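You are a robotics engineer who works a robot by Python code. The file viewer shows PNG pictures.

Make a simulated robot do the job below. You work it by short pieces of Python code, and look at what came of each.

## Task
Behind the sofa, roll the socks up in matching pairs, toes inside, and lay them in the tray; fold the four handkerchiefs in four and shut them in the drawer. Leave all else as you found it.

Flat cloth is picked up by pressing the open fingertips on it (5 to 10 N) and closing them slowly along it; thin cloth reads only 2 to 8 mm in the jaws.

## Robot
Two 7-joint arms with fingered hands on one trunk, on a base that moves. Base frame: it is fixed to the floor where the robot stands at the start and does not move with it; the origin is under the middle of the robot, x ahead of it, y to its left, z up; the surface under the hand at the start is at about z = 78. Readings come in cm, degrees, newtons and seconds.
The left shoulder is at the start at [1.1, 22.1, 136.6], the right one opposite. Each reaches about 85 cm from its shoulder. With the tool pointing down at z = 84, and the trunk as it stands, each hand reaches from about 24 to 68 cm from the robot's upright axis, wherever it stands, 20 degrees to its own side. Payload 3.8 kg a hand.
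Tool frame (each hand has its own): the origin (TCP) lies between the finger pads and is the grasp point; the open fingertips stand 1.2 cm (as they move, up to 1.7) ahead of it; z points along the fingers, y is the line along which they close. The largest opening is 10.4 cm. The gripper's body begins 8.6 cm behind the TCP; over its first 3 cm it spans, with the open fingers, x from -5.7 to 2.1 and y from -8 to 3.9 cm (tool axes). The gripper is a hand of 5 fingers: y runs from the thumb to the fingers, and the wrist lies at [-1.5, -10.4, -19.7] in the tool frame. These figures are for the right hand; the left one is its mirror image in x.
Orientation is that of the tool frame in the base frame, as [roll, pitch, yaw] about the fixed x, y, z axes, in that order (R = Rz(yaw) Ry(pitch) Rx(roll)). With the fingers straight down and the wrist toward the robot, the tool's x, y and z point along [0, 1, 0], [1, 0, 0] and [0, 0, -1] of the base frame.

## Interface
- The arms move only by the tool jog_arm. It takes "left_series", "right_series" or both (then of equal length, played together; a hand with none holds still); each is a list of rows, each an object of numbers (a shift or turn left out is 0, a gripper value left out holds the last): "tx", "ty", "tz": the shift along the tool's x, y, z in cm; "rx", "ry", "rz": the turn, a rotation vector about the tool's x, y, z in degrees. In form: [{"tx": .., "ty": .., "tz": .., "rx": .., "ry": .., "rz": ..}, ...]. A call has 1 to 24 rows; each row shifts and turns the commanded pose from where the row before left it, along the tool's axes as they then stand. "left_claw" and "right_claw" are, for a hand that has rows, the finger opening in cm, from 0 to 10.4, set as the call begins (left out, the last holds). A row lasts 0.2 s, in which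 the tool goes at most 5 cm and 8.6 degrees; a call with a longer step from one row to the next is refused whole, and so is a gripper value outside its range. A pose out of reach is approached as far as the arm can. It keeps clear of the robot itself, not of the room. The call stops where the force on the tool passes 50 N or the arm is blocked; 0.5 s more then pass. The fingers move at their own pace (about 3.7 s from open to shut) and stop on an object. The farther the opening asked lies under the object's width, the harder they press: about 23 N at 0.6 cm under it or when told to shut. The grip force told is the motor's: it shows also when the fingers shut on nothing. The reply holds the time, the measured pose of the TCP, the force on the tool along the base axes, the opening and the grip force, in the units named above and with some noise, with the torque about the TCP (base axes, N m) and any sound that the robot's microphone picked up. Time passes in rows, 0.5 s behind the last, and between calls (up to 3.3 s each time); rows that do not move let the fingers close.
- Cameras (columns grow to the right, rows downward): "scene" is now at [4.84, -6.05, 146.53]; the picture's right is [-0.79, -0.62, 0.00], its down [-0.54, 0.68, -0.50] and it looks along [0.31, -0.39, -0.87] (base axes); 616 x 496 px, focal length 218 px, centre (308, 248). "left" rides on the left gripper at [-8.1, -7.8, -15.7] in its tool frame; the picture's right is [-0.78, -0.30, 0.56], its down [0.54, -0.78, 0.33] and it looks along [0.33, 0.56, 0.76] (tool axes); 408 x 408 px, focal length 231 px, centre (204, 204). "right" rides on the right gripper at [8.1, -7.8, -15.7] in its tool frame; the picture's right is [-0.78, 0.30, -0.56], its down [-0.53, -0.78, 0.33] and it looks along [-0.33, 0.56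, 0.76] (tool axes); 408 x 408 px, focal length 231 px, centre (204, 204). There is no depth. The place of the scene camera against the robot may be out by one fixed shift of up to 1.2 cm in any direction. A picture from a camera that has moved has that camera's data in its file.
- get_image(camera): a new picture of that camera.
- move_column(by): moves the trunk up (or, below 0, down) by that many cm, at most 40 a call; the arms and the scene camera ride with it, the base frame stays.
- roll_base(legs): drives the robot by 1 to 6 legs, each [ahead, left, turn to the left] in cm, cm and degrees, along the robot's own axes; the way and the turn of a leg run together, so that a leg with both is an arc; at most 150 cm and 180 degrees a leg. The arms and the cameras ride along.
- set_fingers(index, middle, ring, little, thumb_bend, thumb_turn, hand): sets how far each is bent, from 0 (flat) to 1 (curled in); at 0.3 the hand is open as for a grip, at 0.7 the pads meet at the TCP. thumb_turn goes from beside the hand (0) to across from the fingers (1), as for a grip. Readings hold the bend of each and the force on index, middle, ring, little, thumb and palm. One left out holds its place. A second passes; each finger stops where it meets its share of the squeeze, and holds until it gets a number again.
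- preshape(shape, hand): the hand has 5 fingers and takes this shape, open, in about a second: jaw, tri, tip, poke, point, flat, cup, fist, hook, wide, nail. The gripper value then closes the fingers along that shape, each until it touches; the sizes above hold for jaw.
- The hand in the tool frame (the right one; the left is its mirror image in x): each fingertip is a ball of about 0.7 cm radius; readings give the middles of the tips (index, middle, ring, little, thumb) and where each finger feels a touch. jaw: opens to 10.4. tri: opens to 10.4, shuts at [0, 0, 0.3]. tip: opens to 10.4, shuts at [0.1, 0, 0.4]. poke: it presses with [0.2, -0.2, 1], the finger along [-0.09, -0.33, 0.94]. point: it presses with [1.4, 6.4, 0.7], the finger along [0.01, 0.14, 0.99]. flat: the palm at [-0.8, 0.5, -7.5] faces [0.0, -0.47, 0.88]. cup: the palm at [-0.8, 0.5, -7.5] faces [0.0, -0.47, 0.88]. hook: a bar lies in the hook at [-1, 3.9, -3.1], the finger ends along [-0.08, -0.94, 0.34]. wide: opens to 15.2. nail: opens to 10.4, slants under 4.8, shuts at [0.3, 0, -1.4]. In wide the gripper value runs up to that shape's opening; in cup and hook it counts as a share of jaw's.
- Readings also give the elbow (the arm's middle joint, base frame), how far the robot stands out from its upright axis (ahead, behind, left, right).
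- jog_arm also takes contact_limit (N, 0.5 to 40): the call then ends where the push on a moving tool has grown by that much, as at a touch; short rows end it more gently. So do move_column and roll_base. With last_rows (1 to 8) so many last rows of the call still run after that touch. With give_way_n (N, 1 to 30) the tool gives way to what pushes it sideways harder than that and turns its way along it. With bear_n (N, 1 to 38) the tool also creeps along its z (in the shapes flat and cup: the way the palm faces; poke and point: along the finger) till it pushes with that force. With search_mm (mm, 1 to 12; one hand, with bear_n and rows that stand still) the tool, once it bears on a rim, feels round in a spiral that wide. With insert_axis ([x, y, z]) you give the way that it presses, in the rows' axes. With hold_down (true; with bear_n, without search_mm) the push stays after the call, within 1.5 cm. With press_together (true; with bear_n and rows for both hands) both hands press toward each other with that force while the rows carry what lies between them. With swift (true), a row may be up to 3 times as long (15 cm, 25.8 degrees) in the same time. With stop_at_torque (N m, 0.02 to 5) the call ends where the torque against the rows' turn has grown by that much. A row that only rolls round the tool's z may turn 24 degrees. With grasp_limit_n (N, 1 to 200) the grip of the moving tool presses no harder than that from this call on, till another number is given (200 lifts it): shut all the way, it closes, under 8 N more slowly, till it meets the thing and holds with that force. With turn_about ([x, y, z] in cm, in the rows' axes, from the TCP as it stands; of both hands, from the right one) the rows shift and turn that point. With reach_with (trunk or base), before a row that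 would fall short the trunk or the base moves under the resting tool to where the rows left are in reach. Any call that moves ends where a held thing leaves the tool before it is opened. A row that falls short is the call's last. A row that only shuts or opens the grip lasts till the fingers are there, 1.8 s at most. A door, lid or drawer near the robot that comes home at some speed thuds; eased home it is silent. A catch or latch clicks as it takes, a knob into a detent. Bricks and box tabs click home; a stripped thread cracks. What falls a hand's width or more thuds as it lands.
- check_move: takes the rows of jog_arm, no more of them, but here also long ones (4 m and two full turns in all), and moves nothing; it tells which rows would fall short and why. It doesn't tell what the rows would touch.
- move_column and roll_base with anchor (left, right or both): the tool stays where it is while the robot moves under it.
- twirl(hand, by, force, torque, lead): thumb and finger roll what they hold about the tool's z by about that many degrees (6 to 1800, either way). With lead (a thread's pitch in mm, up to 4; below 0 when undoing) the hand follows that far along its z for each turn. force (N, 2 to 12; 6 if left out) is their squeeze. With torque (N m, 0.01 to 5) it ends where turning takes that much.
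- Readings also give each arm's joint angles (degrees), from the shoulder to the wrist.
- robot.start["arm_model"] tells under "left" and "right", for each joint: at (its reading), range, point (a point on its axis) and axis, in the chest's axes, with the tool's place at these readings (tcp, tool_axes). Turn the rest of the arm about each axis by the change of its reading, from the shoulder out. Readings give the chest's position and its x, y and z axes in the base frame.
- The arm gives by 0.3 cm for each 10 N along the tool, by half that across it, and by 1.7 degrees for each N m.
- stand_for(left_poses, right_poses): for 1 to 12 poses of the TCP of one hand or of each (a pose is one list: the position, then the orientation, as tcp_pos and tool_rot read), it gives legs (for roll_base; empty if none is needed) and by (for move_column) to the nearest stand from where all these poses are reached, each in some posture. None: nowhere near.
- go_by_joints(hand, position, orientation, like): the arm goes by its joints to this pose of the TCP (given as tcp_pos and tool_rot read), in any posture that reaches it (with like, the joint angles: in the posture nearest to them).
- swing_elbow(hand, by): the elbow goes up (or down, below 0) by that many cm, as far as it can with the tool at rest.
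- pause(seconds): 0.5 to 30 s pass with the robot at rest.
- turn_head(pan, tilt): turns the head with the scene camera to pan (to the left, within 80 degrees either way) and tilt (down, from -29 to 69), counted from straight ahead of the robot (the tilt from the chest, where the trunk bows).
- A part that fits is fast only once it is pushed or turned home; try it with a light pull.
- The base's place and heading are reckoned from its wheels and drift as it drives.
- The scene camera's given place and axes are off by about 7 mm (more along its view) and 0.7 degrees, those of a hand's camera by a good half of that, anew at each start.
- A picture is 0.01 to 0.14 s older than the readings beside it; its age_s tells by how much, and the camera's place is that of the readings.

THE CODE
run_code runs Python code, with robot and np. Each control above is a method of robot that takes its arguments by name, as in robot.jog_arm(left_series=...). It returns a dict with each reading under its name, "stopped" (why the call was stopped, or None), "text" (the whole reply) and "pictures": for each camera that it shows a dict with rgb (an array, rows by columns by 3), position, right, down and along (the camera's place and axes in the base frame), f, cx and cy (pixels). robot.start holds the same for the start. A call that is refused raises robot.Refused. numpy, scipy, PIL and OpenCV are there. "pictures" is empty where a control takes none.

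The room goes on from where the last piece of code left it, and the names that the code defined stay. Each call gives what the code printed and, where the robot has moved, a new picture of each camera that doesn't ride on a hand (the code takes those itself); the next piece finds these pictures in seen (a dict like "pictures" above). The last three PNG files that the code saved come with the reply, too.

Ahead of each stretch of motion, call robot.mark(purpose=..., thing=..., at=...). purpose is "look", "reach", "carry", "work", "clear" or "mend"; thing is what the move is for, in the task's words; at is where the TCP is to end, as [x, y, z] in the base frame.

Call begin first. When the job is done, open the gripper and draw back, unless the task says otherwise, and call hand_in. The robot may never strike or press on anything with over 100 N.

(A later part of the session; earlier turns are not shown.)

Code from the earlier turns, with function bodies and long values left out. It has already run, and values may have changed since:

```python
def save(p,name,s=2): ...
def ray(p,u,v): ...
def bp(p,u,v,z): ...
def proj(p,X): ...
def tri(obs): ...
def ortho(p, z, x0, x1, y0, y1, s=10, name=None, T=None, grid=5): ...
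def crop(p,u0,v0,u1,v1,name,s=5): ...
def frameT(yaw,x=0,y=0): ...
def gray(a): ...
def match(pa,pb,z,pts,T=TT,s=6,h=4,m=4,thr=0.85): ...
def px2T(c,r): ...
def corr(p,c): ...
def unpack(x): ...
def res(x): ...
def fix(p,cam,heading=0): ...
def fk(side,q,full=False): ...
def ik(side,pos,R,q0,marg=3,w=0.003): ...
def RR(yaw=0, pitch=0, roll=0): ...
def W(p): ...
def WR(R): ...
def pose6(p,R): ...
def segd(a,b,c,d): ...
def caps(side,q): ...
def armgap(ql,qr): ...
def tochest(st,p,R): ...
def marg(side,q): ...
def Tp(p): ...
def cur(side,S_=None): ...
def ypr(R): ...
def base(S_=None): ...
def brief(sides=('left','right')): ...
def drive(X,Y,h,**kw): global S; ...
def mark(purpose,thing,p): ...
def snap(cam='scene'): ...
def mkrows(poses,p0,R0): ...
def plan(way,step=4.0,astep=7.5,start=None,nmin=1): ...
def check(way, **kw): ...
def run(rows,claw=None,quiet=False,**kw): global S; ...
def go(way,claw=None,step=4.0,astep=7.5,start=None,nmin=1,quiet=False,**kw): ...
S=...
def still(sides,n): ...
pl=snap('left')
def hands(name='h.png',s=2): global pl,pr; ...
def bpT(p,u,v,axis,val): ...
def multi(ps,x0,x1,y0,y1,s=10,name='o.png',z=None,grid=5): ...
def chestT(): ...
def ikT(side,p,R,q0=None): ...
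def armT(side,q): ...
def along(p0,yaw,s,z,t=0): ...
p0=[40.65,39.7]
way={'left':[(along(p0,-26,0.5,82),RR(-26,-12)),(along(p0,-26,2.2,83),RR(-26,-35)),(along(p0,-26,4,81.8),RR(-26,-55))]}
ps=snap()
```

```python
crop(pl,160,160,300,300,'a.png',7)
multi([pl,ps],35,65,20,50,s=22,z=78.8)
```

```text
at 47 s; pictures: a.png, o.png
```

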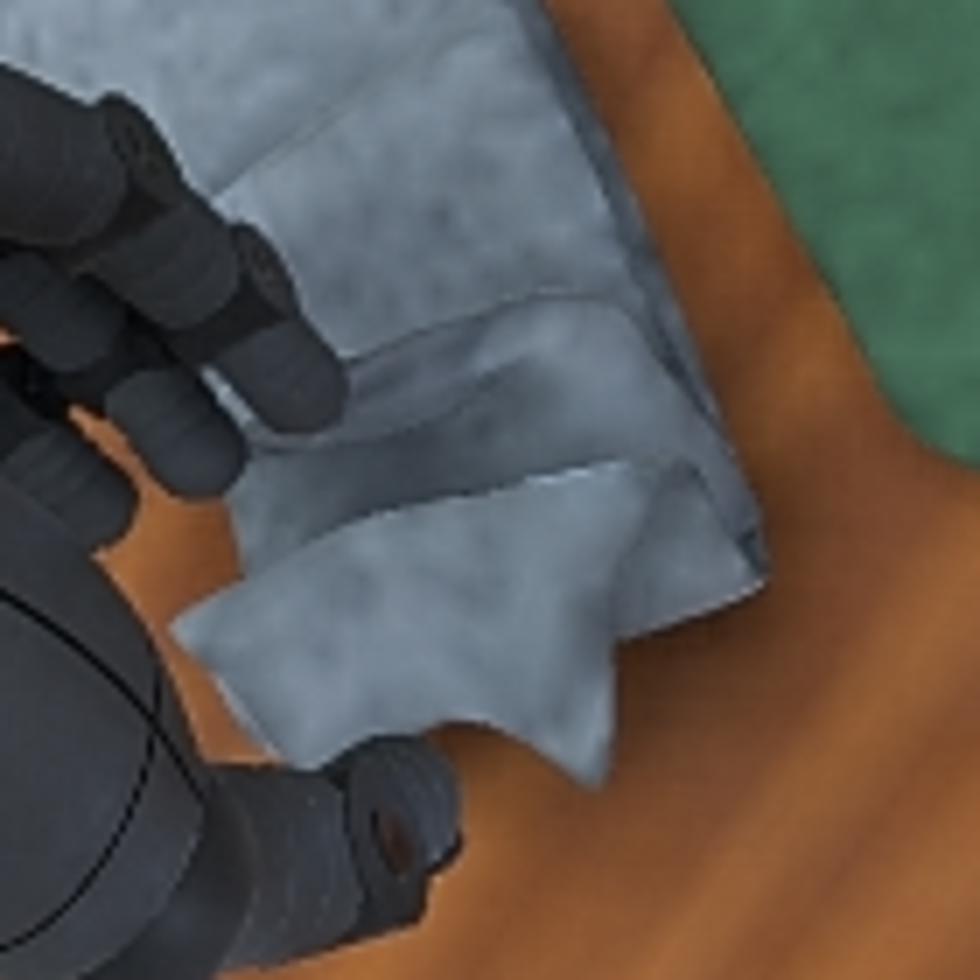

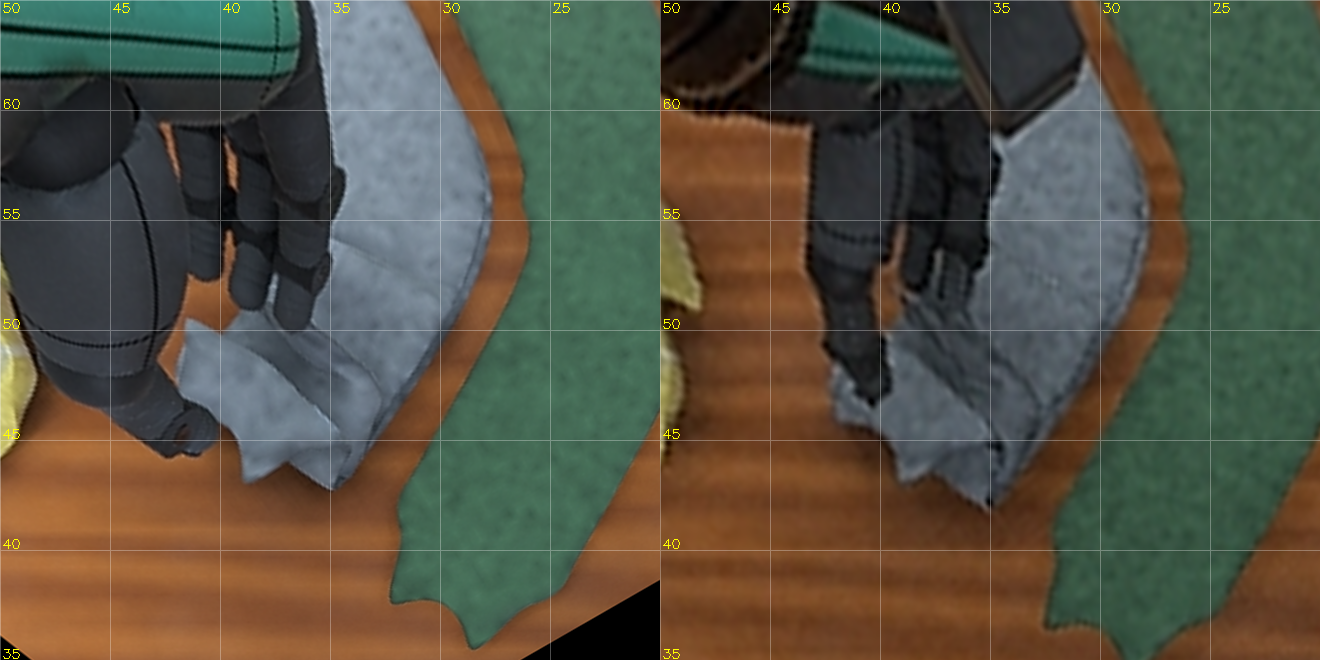

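```python
def triT(obs):
    X,e=tri(obs);return Tp(X).round(2),np.round(np.abs(e).max(),1)
print('spike',triT([(pl,245.4,272.1),(ps,351,241)]))
print('crease R',triT([(pl,269.3,242.9),(ps,362,253.4)]))
print('flap L',triT([(pl,184.5,250),(ps,353,221)]))
print('N1 spike',triT([(pl,335,252),(ps,367.5,294.3)]))
crop(ps,335,205,395,265,'a.png',14)
```

```text
spike (array([43.15, 38.99, 78.68]), np.float64(0.6))
crease R (array([43.09, 35.25, 76.61]), np.float64(0.5))
flap L (array([53.74, 44.36, 71.19]), np.float64(2.3))
N1 spike (array([36.97, 30.42, 72.12]), np.float64(12.5))
at 47 s; pictures: a.png
```

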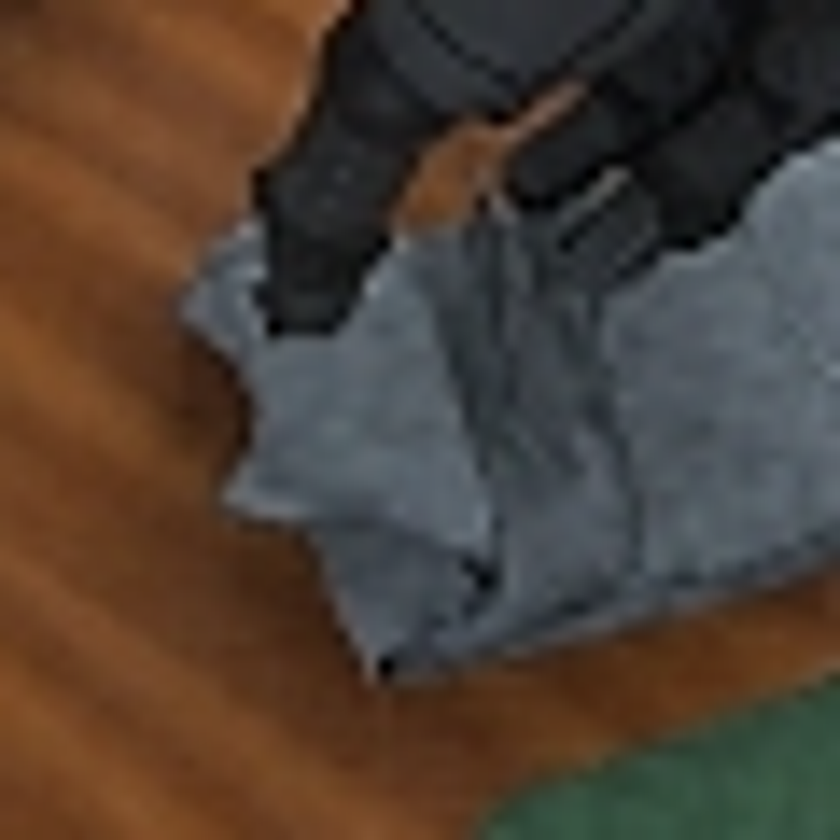

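```python
def tcp_from_thumb(pt,R,w): return np.array(pt,float)-R@np.array([0,-(w/2+0.72),0.3])
yaw=-28;p0=[40.65,39.7]
w=5.2;R=RR(yaw,22)
g=tcp_from_thumb(along(p0,yaw,1.5,78.6,-0.2),R,w)
print(g)
mark('reach','grey socks',g)
go({'left':[(g+[-0.6,0.3,3.5],RR(yaw,14)),(g,R)]},claw={'left':w},step=2,astep=7)
hands('h0.png')
g2=tcp_from_thumb(along(p0,yaw,4.4,78.6,-0.2),R,0.3)
mark('work','grey socks',g2)
go({'left':[(g2,R)]},claw={'left':0},nmin=9,grasp_limit_n=12)
hands();ps=snap();crop(ps,270,130,480,300,'s.png',5)
print(S['left_fingertips'])
```

```text
[44.49923346 37.42681226 80.12184905]
t 48.5 stopped: None base [ 6.6 22.3 24.7] chest [  6.9  22.3 116.6] bow 7.2
  left [44.38 37.38 80.3 ] ypr [-28.1  22.1  -0.3] F [-0.3  0.5  3.1] w 5.09 g 0.1 ff [0.1, 0.0, 0.1, 0.1, 2.8, 0.0] q [44, 48, -74, 120, 20, -30, 33]
  ! left joints allow a turn about the tool's z of: [30.0, -130.0]
t 51.2 stopped: None base [ 6.6 22.3 24.7] chest [  6.9  22.3 116.6] bow 7.2
  left [45.14 37.06 79.63] ypr [-28.2  22.2   0.2] F [0.3 0.  9.5] w 0.0 g 8.8 ff [0.0, 0.1, 0.0, 0.0, 7.9, 0.1] q [44, 46, -74, 118, 19, -30, 33]
  ! left joints allow a turn about the tool's z of: [30.0, -130.0]
[[-0.69, 0.56, 0.44], [1.08, 0.35, 0.58], [2.68, 0.08, 0.07], [4.33, 0.3, -1.18], [-0.03, -1.39, 0.36]]
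at 51 s; pictures: scene, h0.png, h.png, s.png
```

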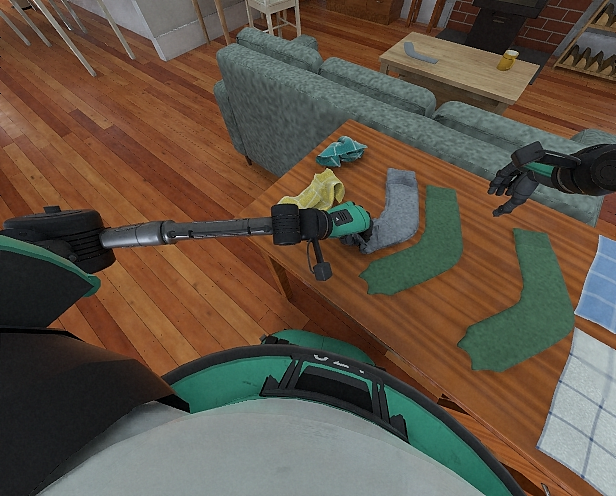

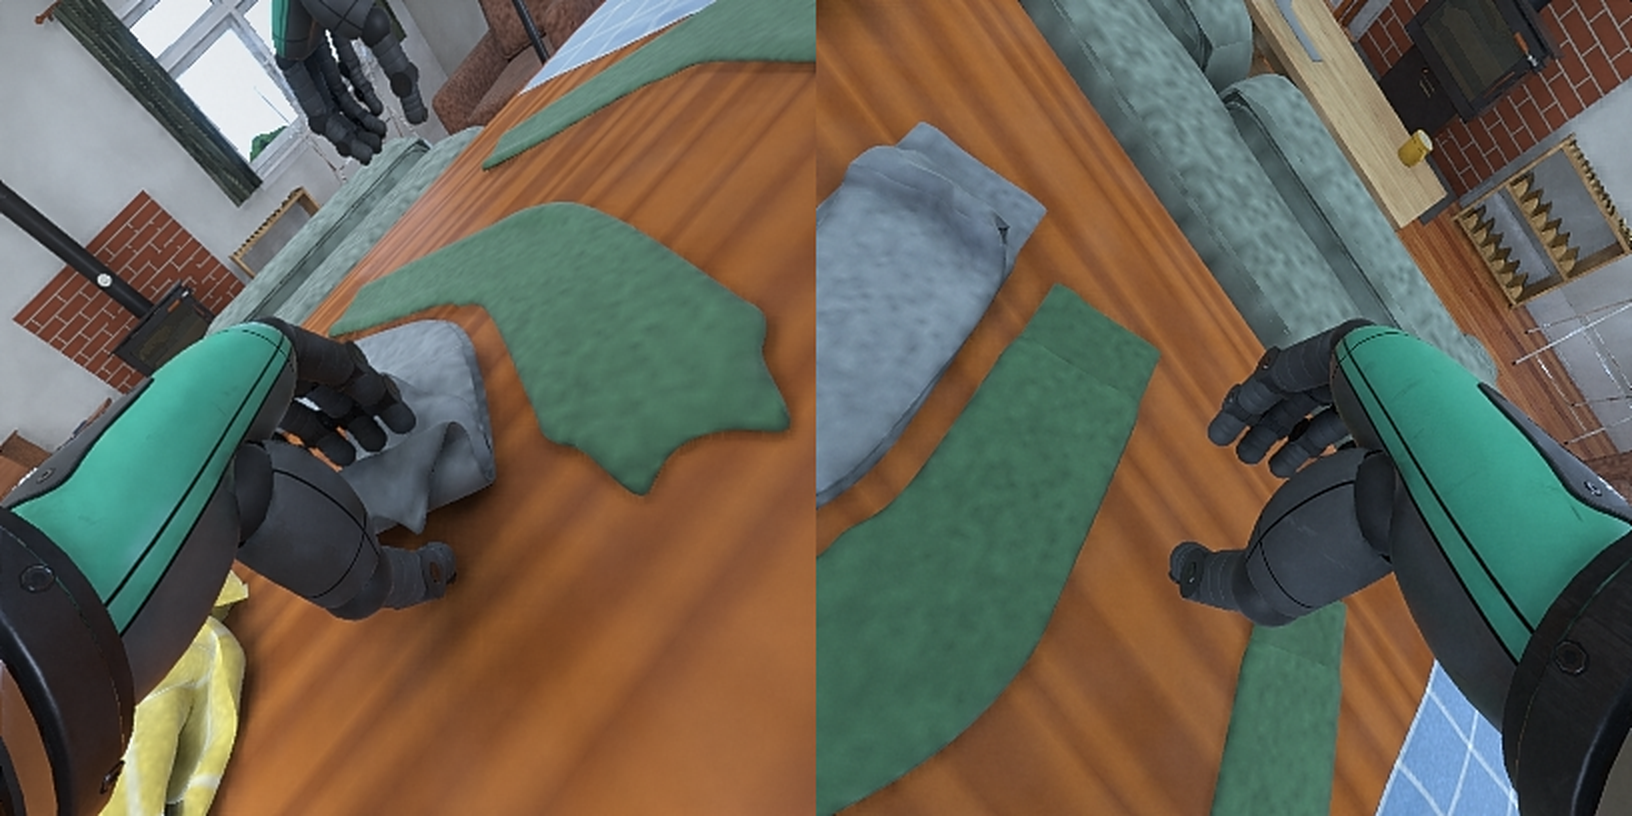

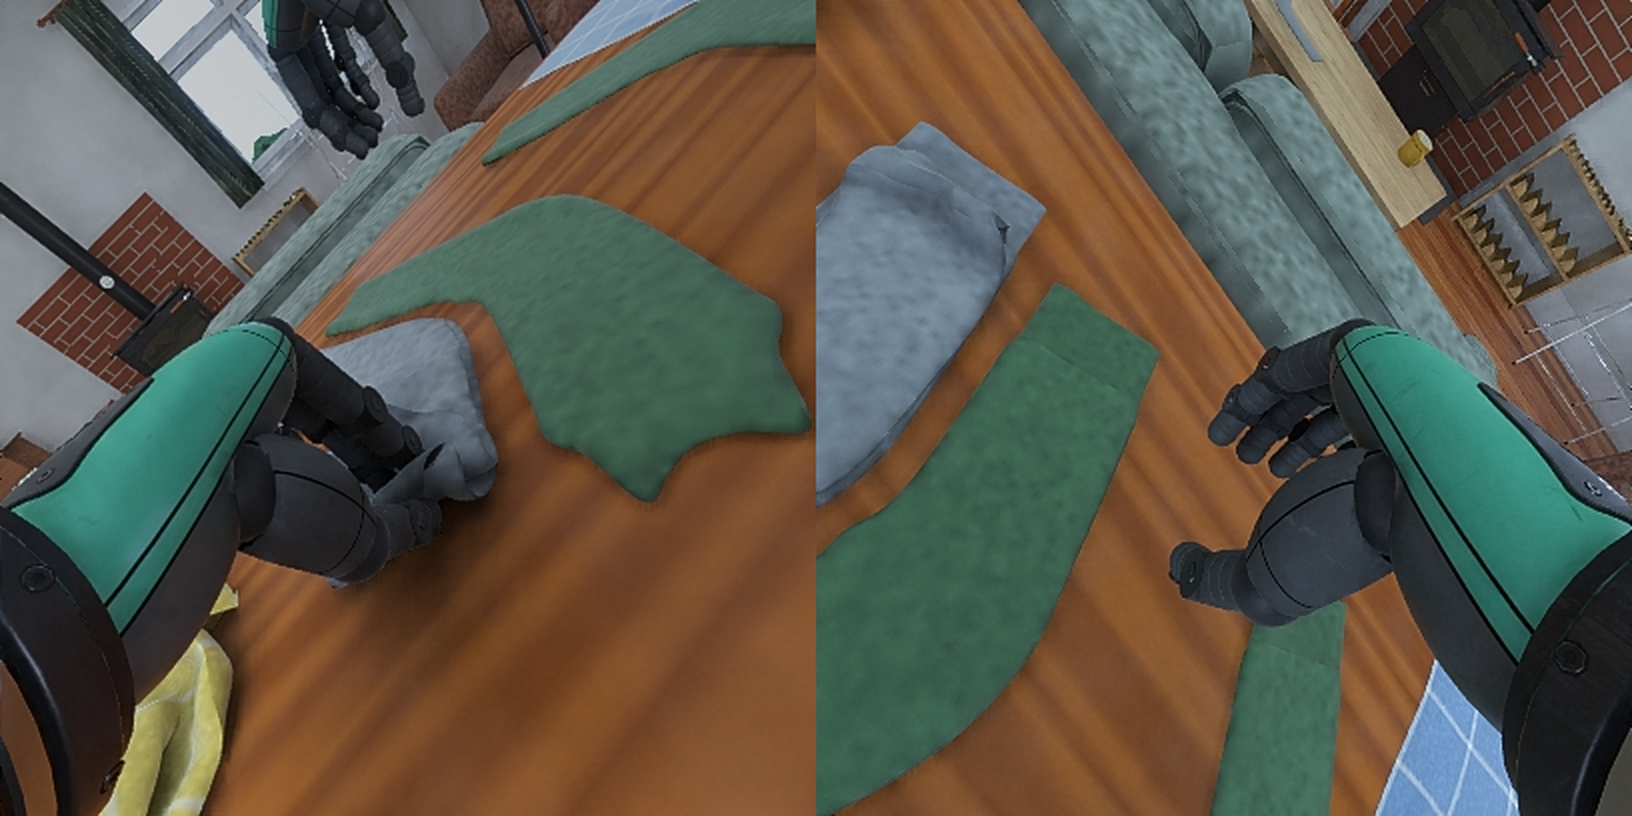

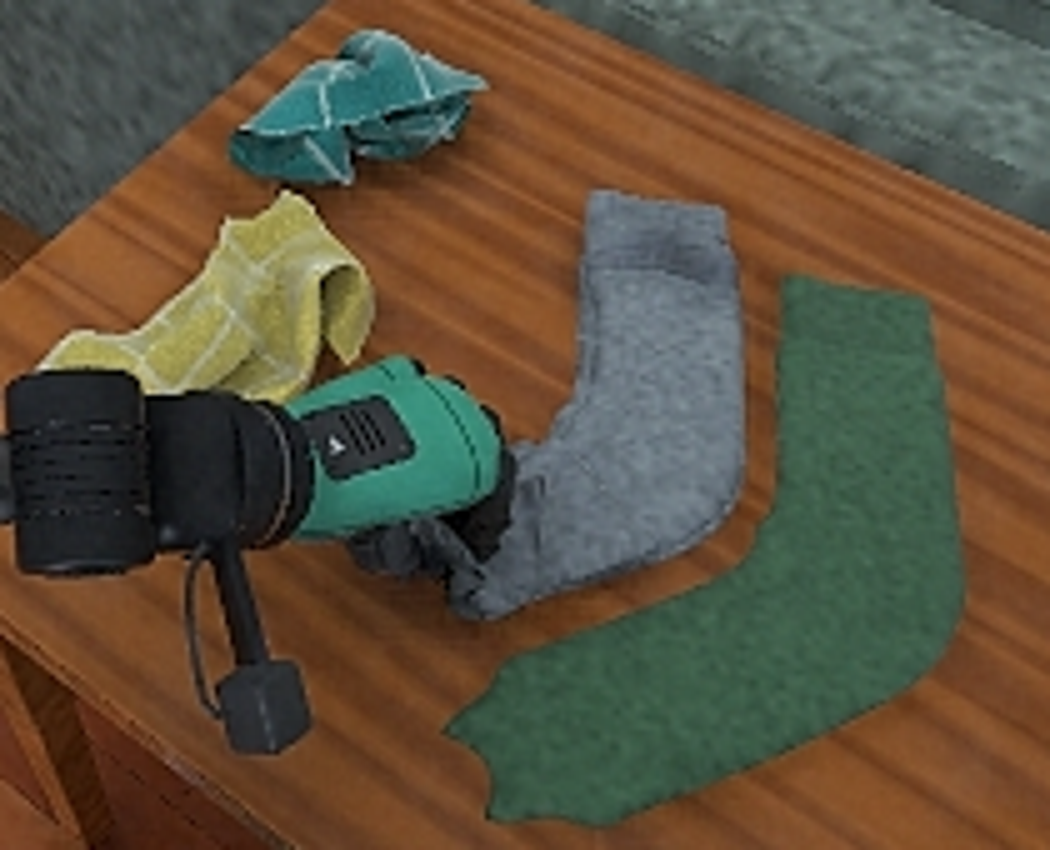

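```python
p1=cur('left')[0]
way={'left':[(along(p1,yaw,0.4,81.6),RR(yaw,5)),(along(p1,yaw,1.8,82.8),RR(yaw,-25)),(along(p1,yaw,3.6,82.0),RR(yaw,-55))]}
check(way)
mark('work','grey socks',way['left'][-1][0])
go(way,step=2,astep=7)
hands();ps=snap();crop(ps,270,130,480,300,'s.png',5)
print(S['left_fingertips'])
```

```text
check: every row is in reach
left fingertips at the last pose, as now bent (base frame): [[56.8, 16.7, 80.6], [58.0, 18.1, 80.7], [59.4, 19.0, 81.3], [61.3, 19.2, 81.8], [56.7, 17.9, 82.4]]
t 54.2 stopped: None base [ 6.6 22.3 24.7] chest [  6.9  22.3 116.7] bow 7.2
  left [48.29 35.46 81.44] ypr [-27.2 -55.5   0.5] F [ 0.4 -0.2  0.4] w 0.0 g 12.0 ff [0.0, 0.1, 0.0, 0.0, 0.0, 0.1] q [79, -14, -90, 42, 76, -98, 4]
  ! left joints allow a turn about the tool's z of: [20.0, -50.0]
[[-0.58, 0.54, 0.39], [1.17, 0.34, 0.54], [2.82, 0.04, -0.02], [4.35, 0.24, -1.2], [-0.13, -1.32, 0.39]]
at 54 s; pictures: scene, h.png, s.png
```

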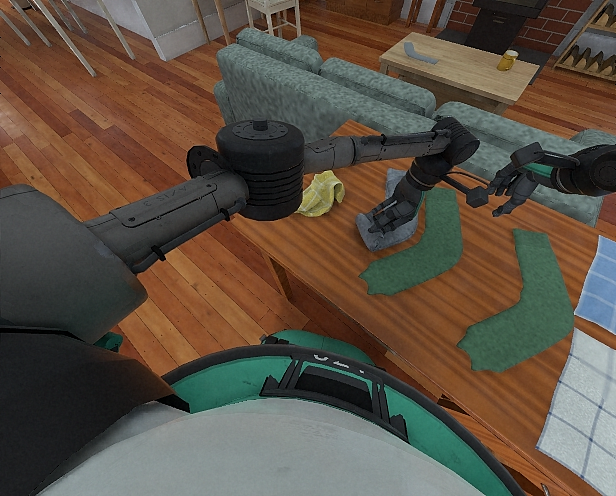

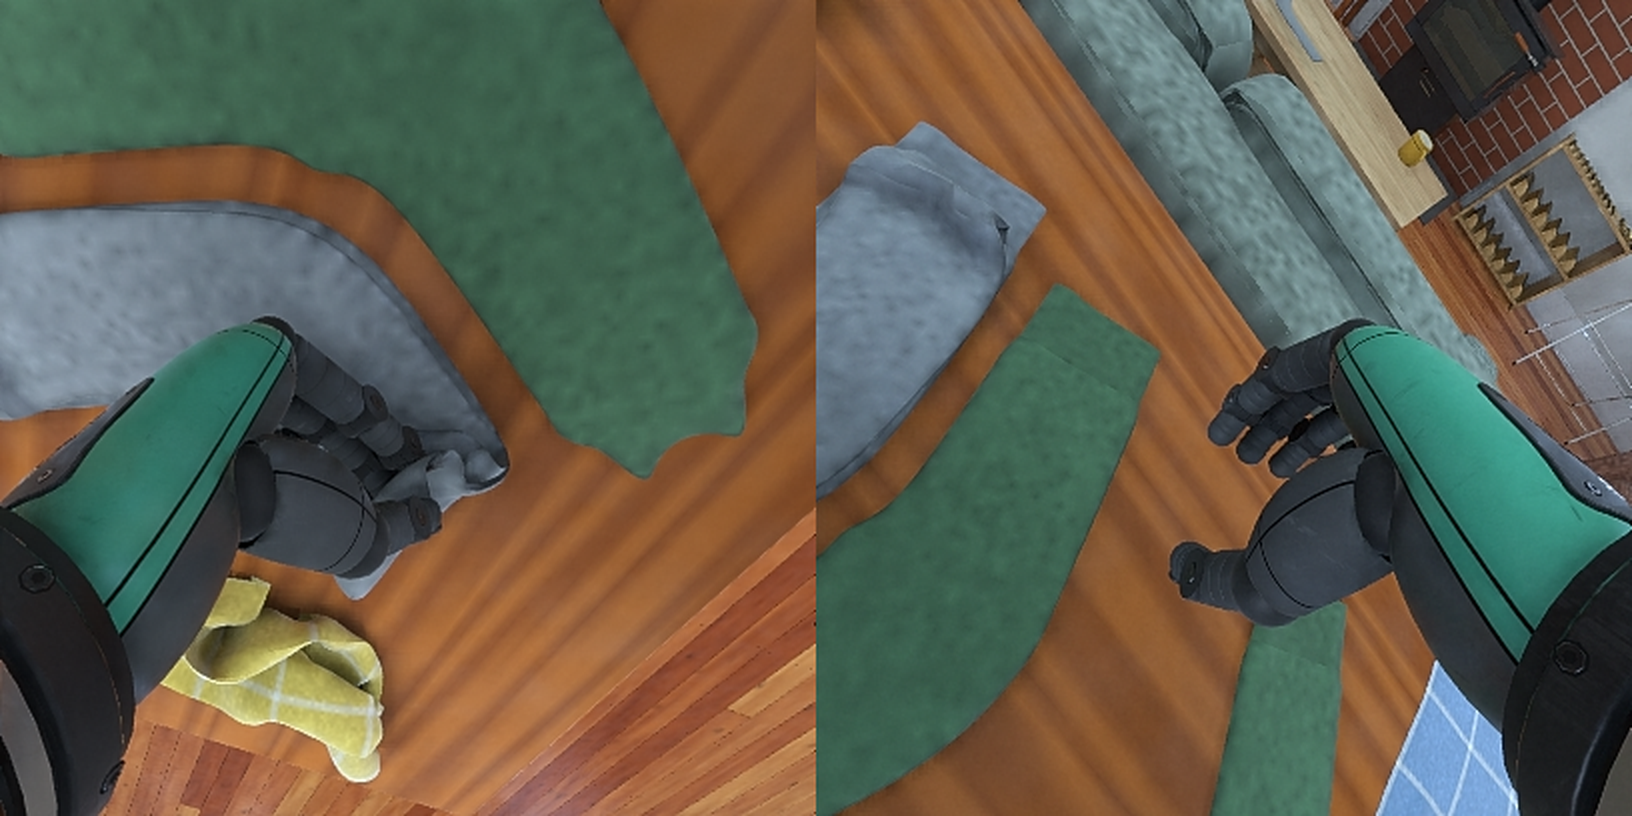

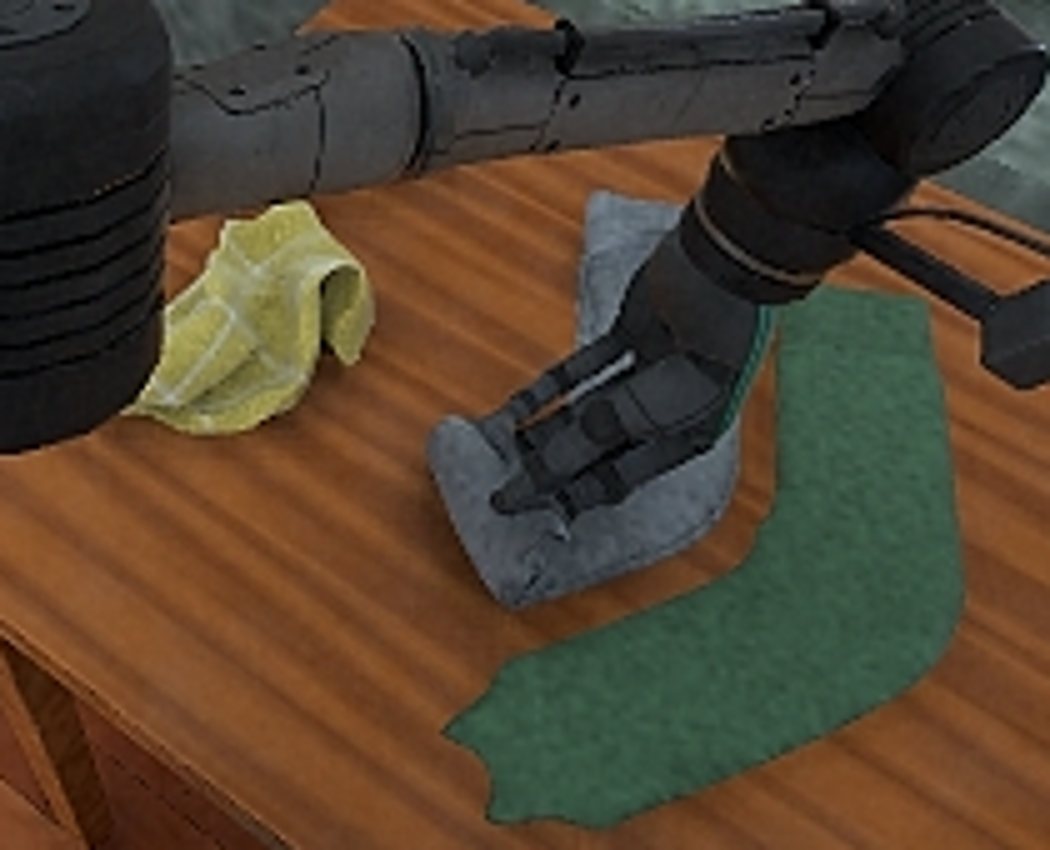

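```python
def tips(side):
    p,R=cur(side);return np.array(S[side+'_fingertips'])@R.T+p
def release_roll(side,yaw,ds=1.5,dz=-0.3,wend=4.5,n=9,pend=-20,zf=79.5):
    th=tips(side)[4];p,R=cur(side);ph0=ypr(R)[1];poses=[]
    w0=max(0,np.array(S[side+'_fingertips'])[:2,1].mean()-S[side+'_fingertips'][4][1]-1.44)
    for i in range(1,n+1):
        w=min(wend,w0+0.56*i);f=i/n
        t=np.array(along(th,yaw,ds*f,th[2]+dz*f))
        lim=-np.degrees(np.arcsin(np.clip((t[2]-zf)/(w+1.44),0,1)))
        ph=max(ph0+(pend-ph0)*f,lim,ph0);ph=min(ph,(ypr(poses[-1][1])[1] if poses else ph0)+8)
        Rr=RR(yaw,ph);poses.append((tcp_from_thumb(t,Rr,w),Rr))
    return run({side:mkrows(poses,p,R)},claw={side:wend})
mark('work','grey socks',along(cur('left')[0],yaw,3,81))
release_roll('left',yaw)
print(tips('left').round(1))
hands();ps=snap();crop(ps,270,130,480,300,'s.png',5)
```

```text
t 56.8 stopped: None base [ 6.6 22.3 24.7] chest [  7.   22.3 116.7] bow 7.2
  left [51.17 33.74 81.22] ypr [-28.3 -19.9  -0.2] F [0.2 0.2 0.2] w 4.61 g 0.1 ff [0.1, 0.0, 0.1, 0.0, 0.0, 0.1] q [76, 12, -86, 84, 64, -71, 19]
  ! left joints allow a turn about the tool's z of: [70.0, -100.0]
[[53.2 31.9 79.9]
 [54.  33.4 79.7]
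 [54.9 34.7 80.2]
 [56.2 36.  81.2]
 [48.5 35.3 82. ]]
at 57 s; pictures: scene, h.png, s.png
```

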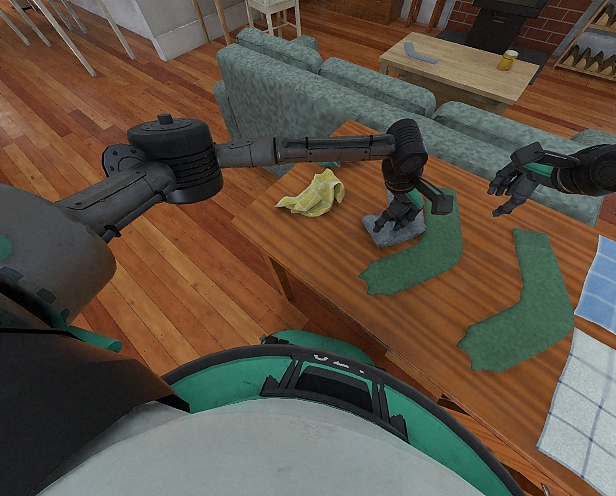

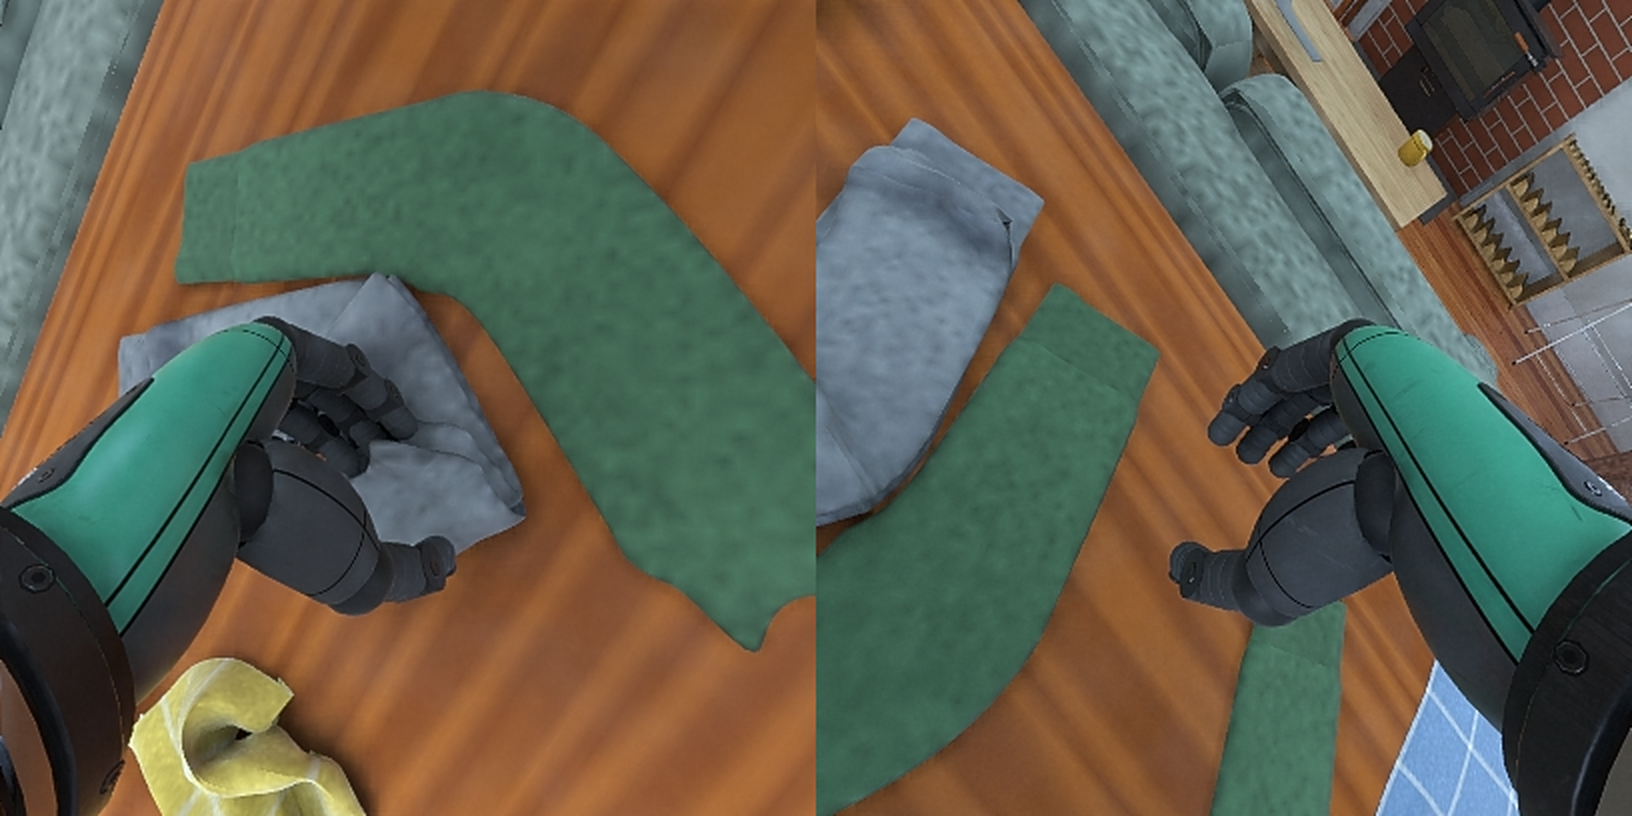

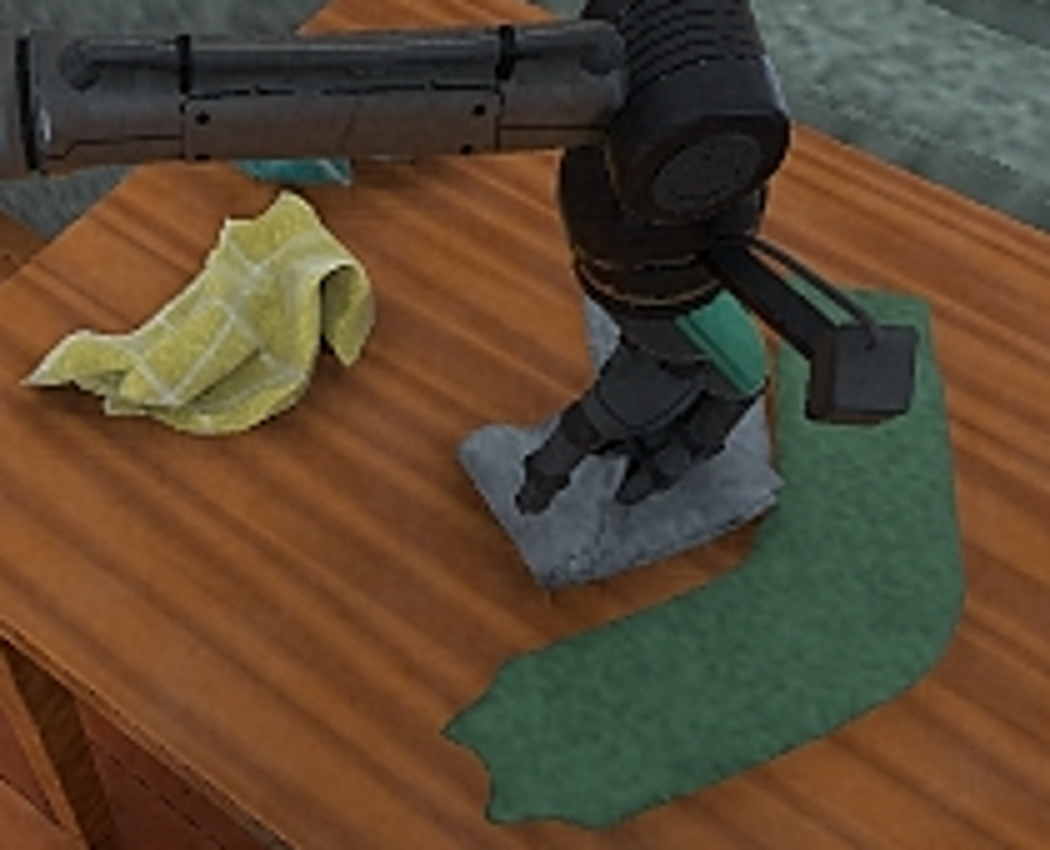

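```python
mark('reach','grey socks',[47.5,36,84])
go({'left':[([51.6,33.5,84.2],RR(-28,-14)),([48.5,35.2,84.5],RR(-26,12))],'right':[([64,12,89],RR(24)),([62,4,89],RR(24))]},claw={'left':5.5},step=3,astep=7)
hands();ps=snap();crop(ps,270,130,480,300,'s.png',5)
multi([pl,ps],38,80,20,50,s=18,z=78.8)
```

```text
t 59.0 stopped: None base [ 6.6 22.3 24.7] chest [  6.9  22.3 116.7] bow 7.2
  left [48.37 35.18 84.5 ] ypr [-26.   12.   -0.2] F [0.4 0.  0. ] w 5.35 g 0.0 ff [0.1, 0.0, 0.0, 0.1, 0.1, 0.0] q [65, 38, -82, 116, 35, -47, 37]
  right [62.01  3.97 88.99] ypr [23.8 -0.1  0.1] F [-0.1 -0.6  0. ] w 4.3 g 0.1 ff [0.1, 0.0, 0.1, 0.1, 0.1, 0.0] q [-20, 60, 28, 124, 54, -67, 19]
  ! left joints allow a turn about the tool's z of: [200.0, -90.0]
  ! right joints allow a turn about the tool's z of: [80.0, -190.0]
at 59 s; pictures: scene, h.png, s.png, o.png
```

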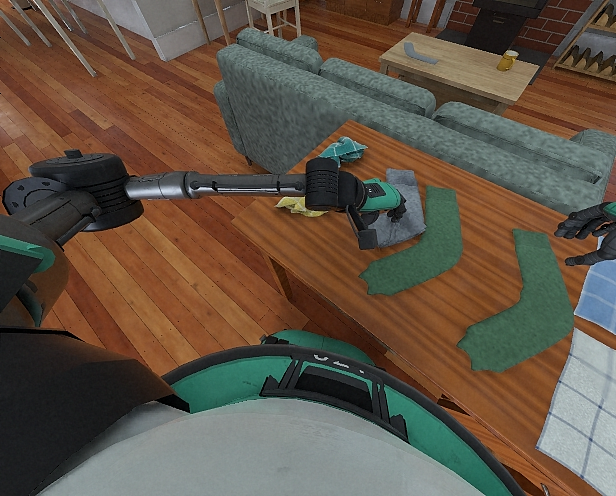

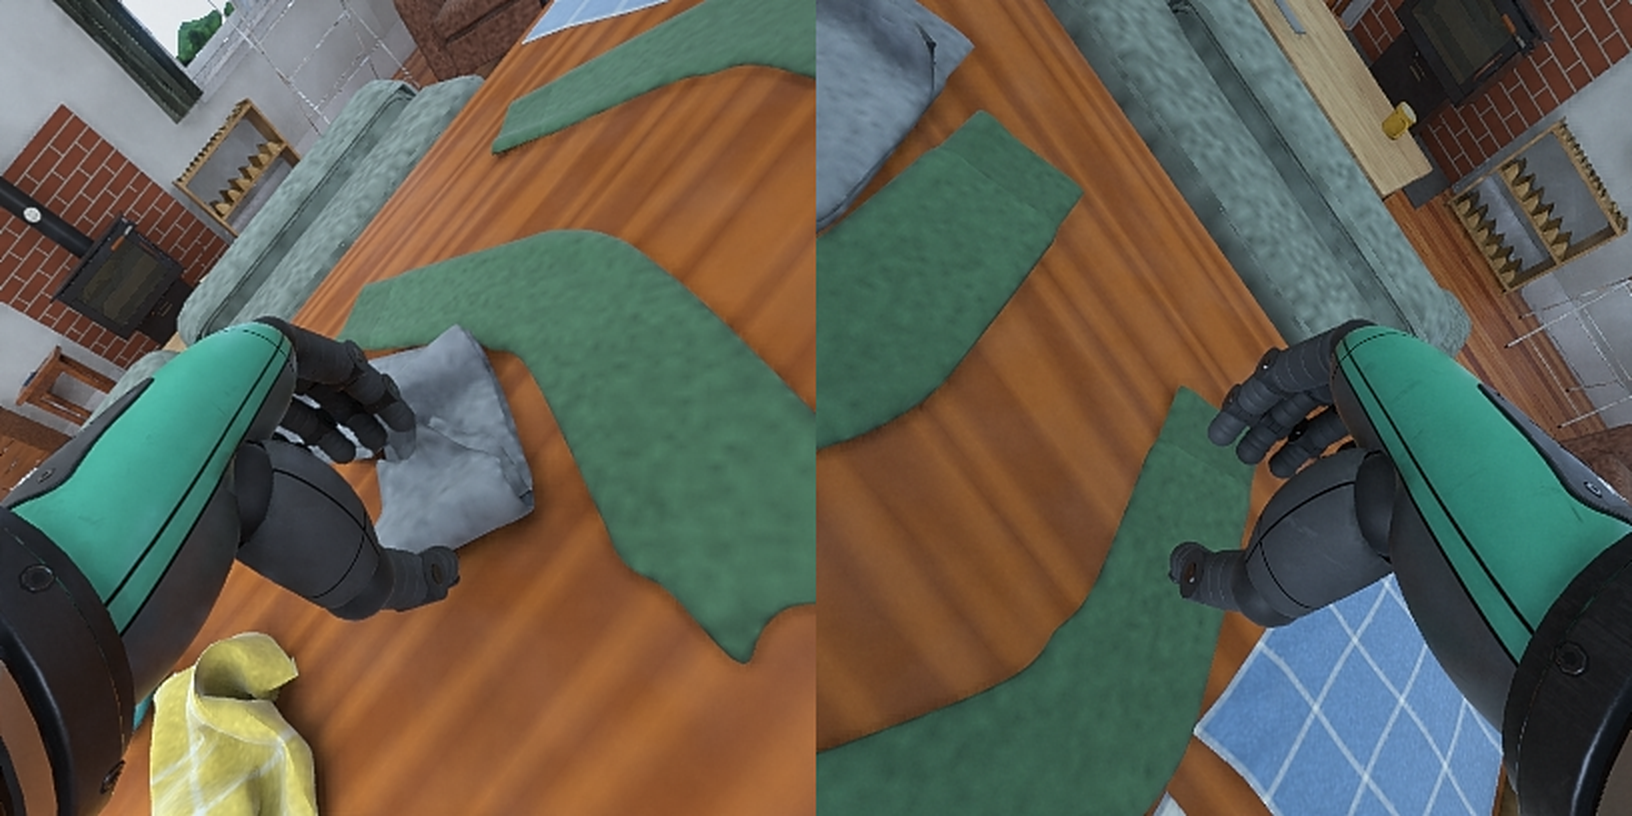

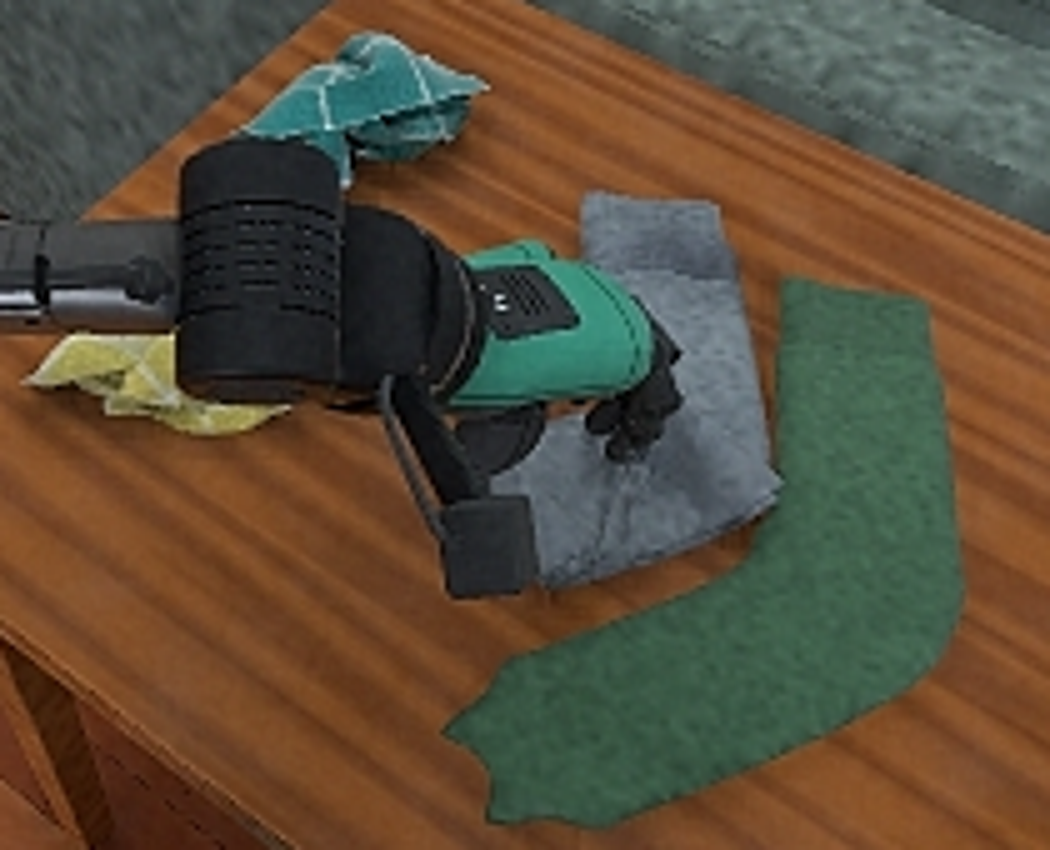

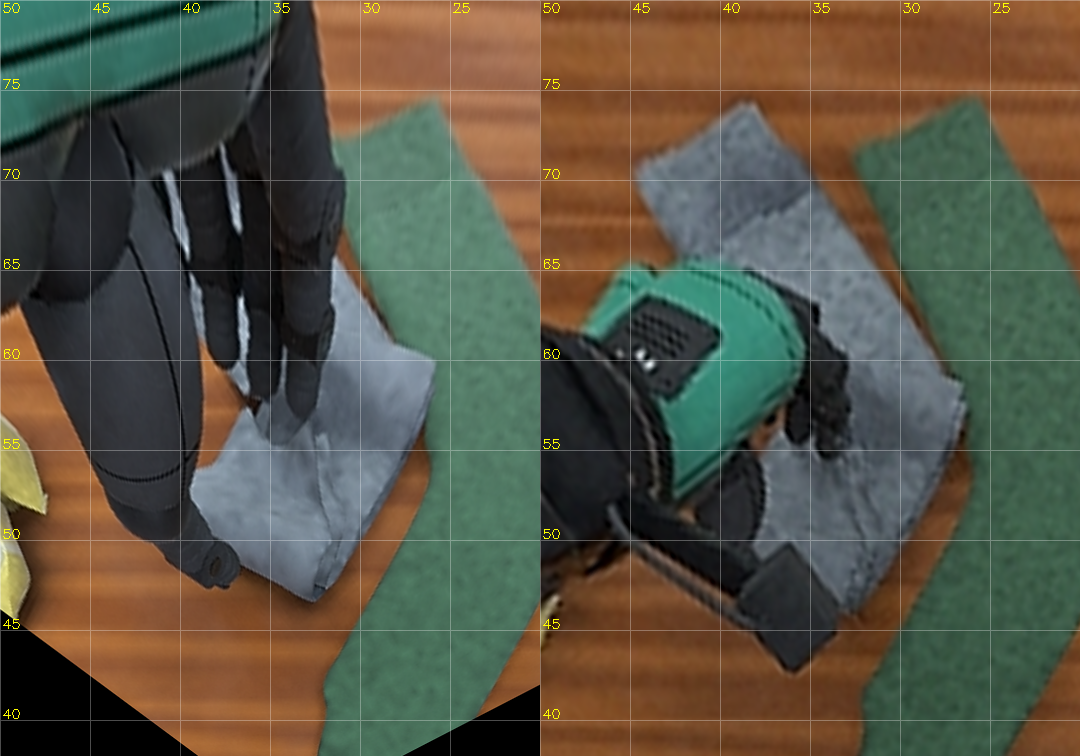

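```python
crop(pl,160,150,290,290,'a.png',7)
```

```text
at 59 s; pictures: a.png
```

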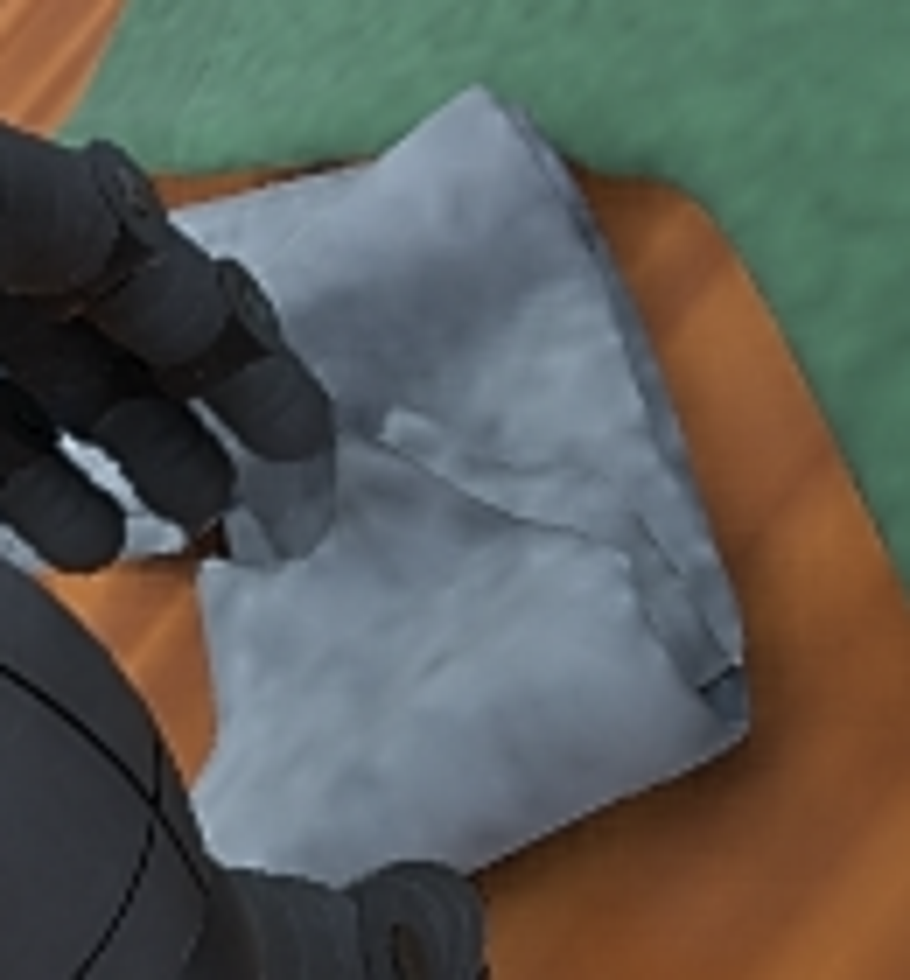

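```python
ZTH=78.85
def grip_roll(side,c,yaw,w=3.2,pitch=28,back=1.3,fwd=0.3,zend=None,lim=12,via=2.5):
    R=RR(yaw,pitch)
    g=tcp_from_thumb(along(c,yaw,-back,ZTH),R,w)
    mark('reach',THING,g)
    go({side:[(g+np.array(along([0,0],yaw,-0.5,via)),RR(yaw,pitch-4)),(g,R)]},claw={side:w},step=2.2,astep=7,quiet=True)
    hands('h0.png')
    g2=tcp_from_thumb(along(c,yaw,fwd,zend or ZTH),R,0.6)
    mark('work',THING,g2)
    go({side:[(g2,R)]},claw={side:0},nmin=int(w/0.56)+1,grasp_limit_n=lim)
THING='grey socks'
grip_roll('left',[48.3,35.8],-29,w=3.4)
hands();ps=snap();crop(ps,270,130,480,300,'s.png',5)
print(tips('left').round(1))
```

```text
t 62.1 stopped: None base [ 6.6 22.3 24.7] chest [  6.9  22.3 116.7] bow 7.1
  left [49.17 35.26 79.65] ypr [-29.1  28.   -0. ] F [-0.2 -0.4  1.7] w 0.0 g 12.2 ff [0.0, 0.1, 0.0, 0.0, 0.0, 0.0] q [48, 40, -78, 110, 12, -22, 40]
  ! left joints allow a turn about the tool's z of: [300.0, -110.0]
[[49.4 34.4 79.4]
 [50.4 35.9 79.4]
 [50.6 37.6 79.6]
 [50.9 39.3 80.8]
 [48.6 35.6 78.8]]
at 62 s; pictures: scene, h0.png, h.png, s.png
```

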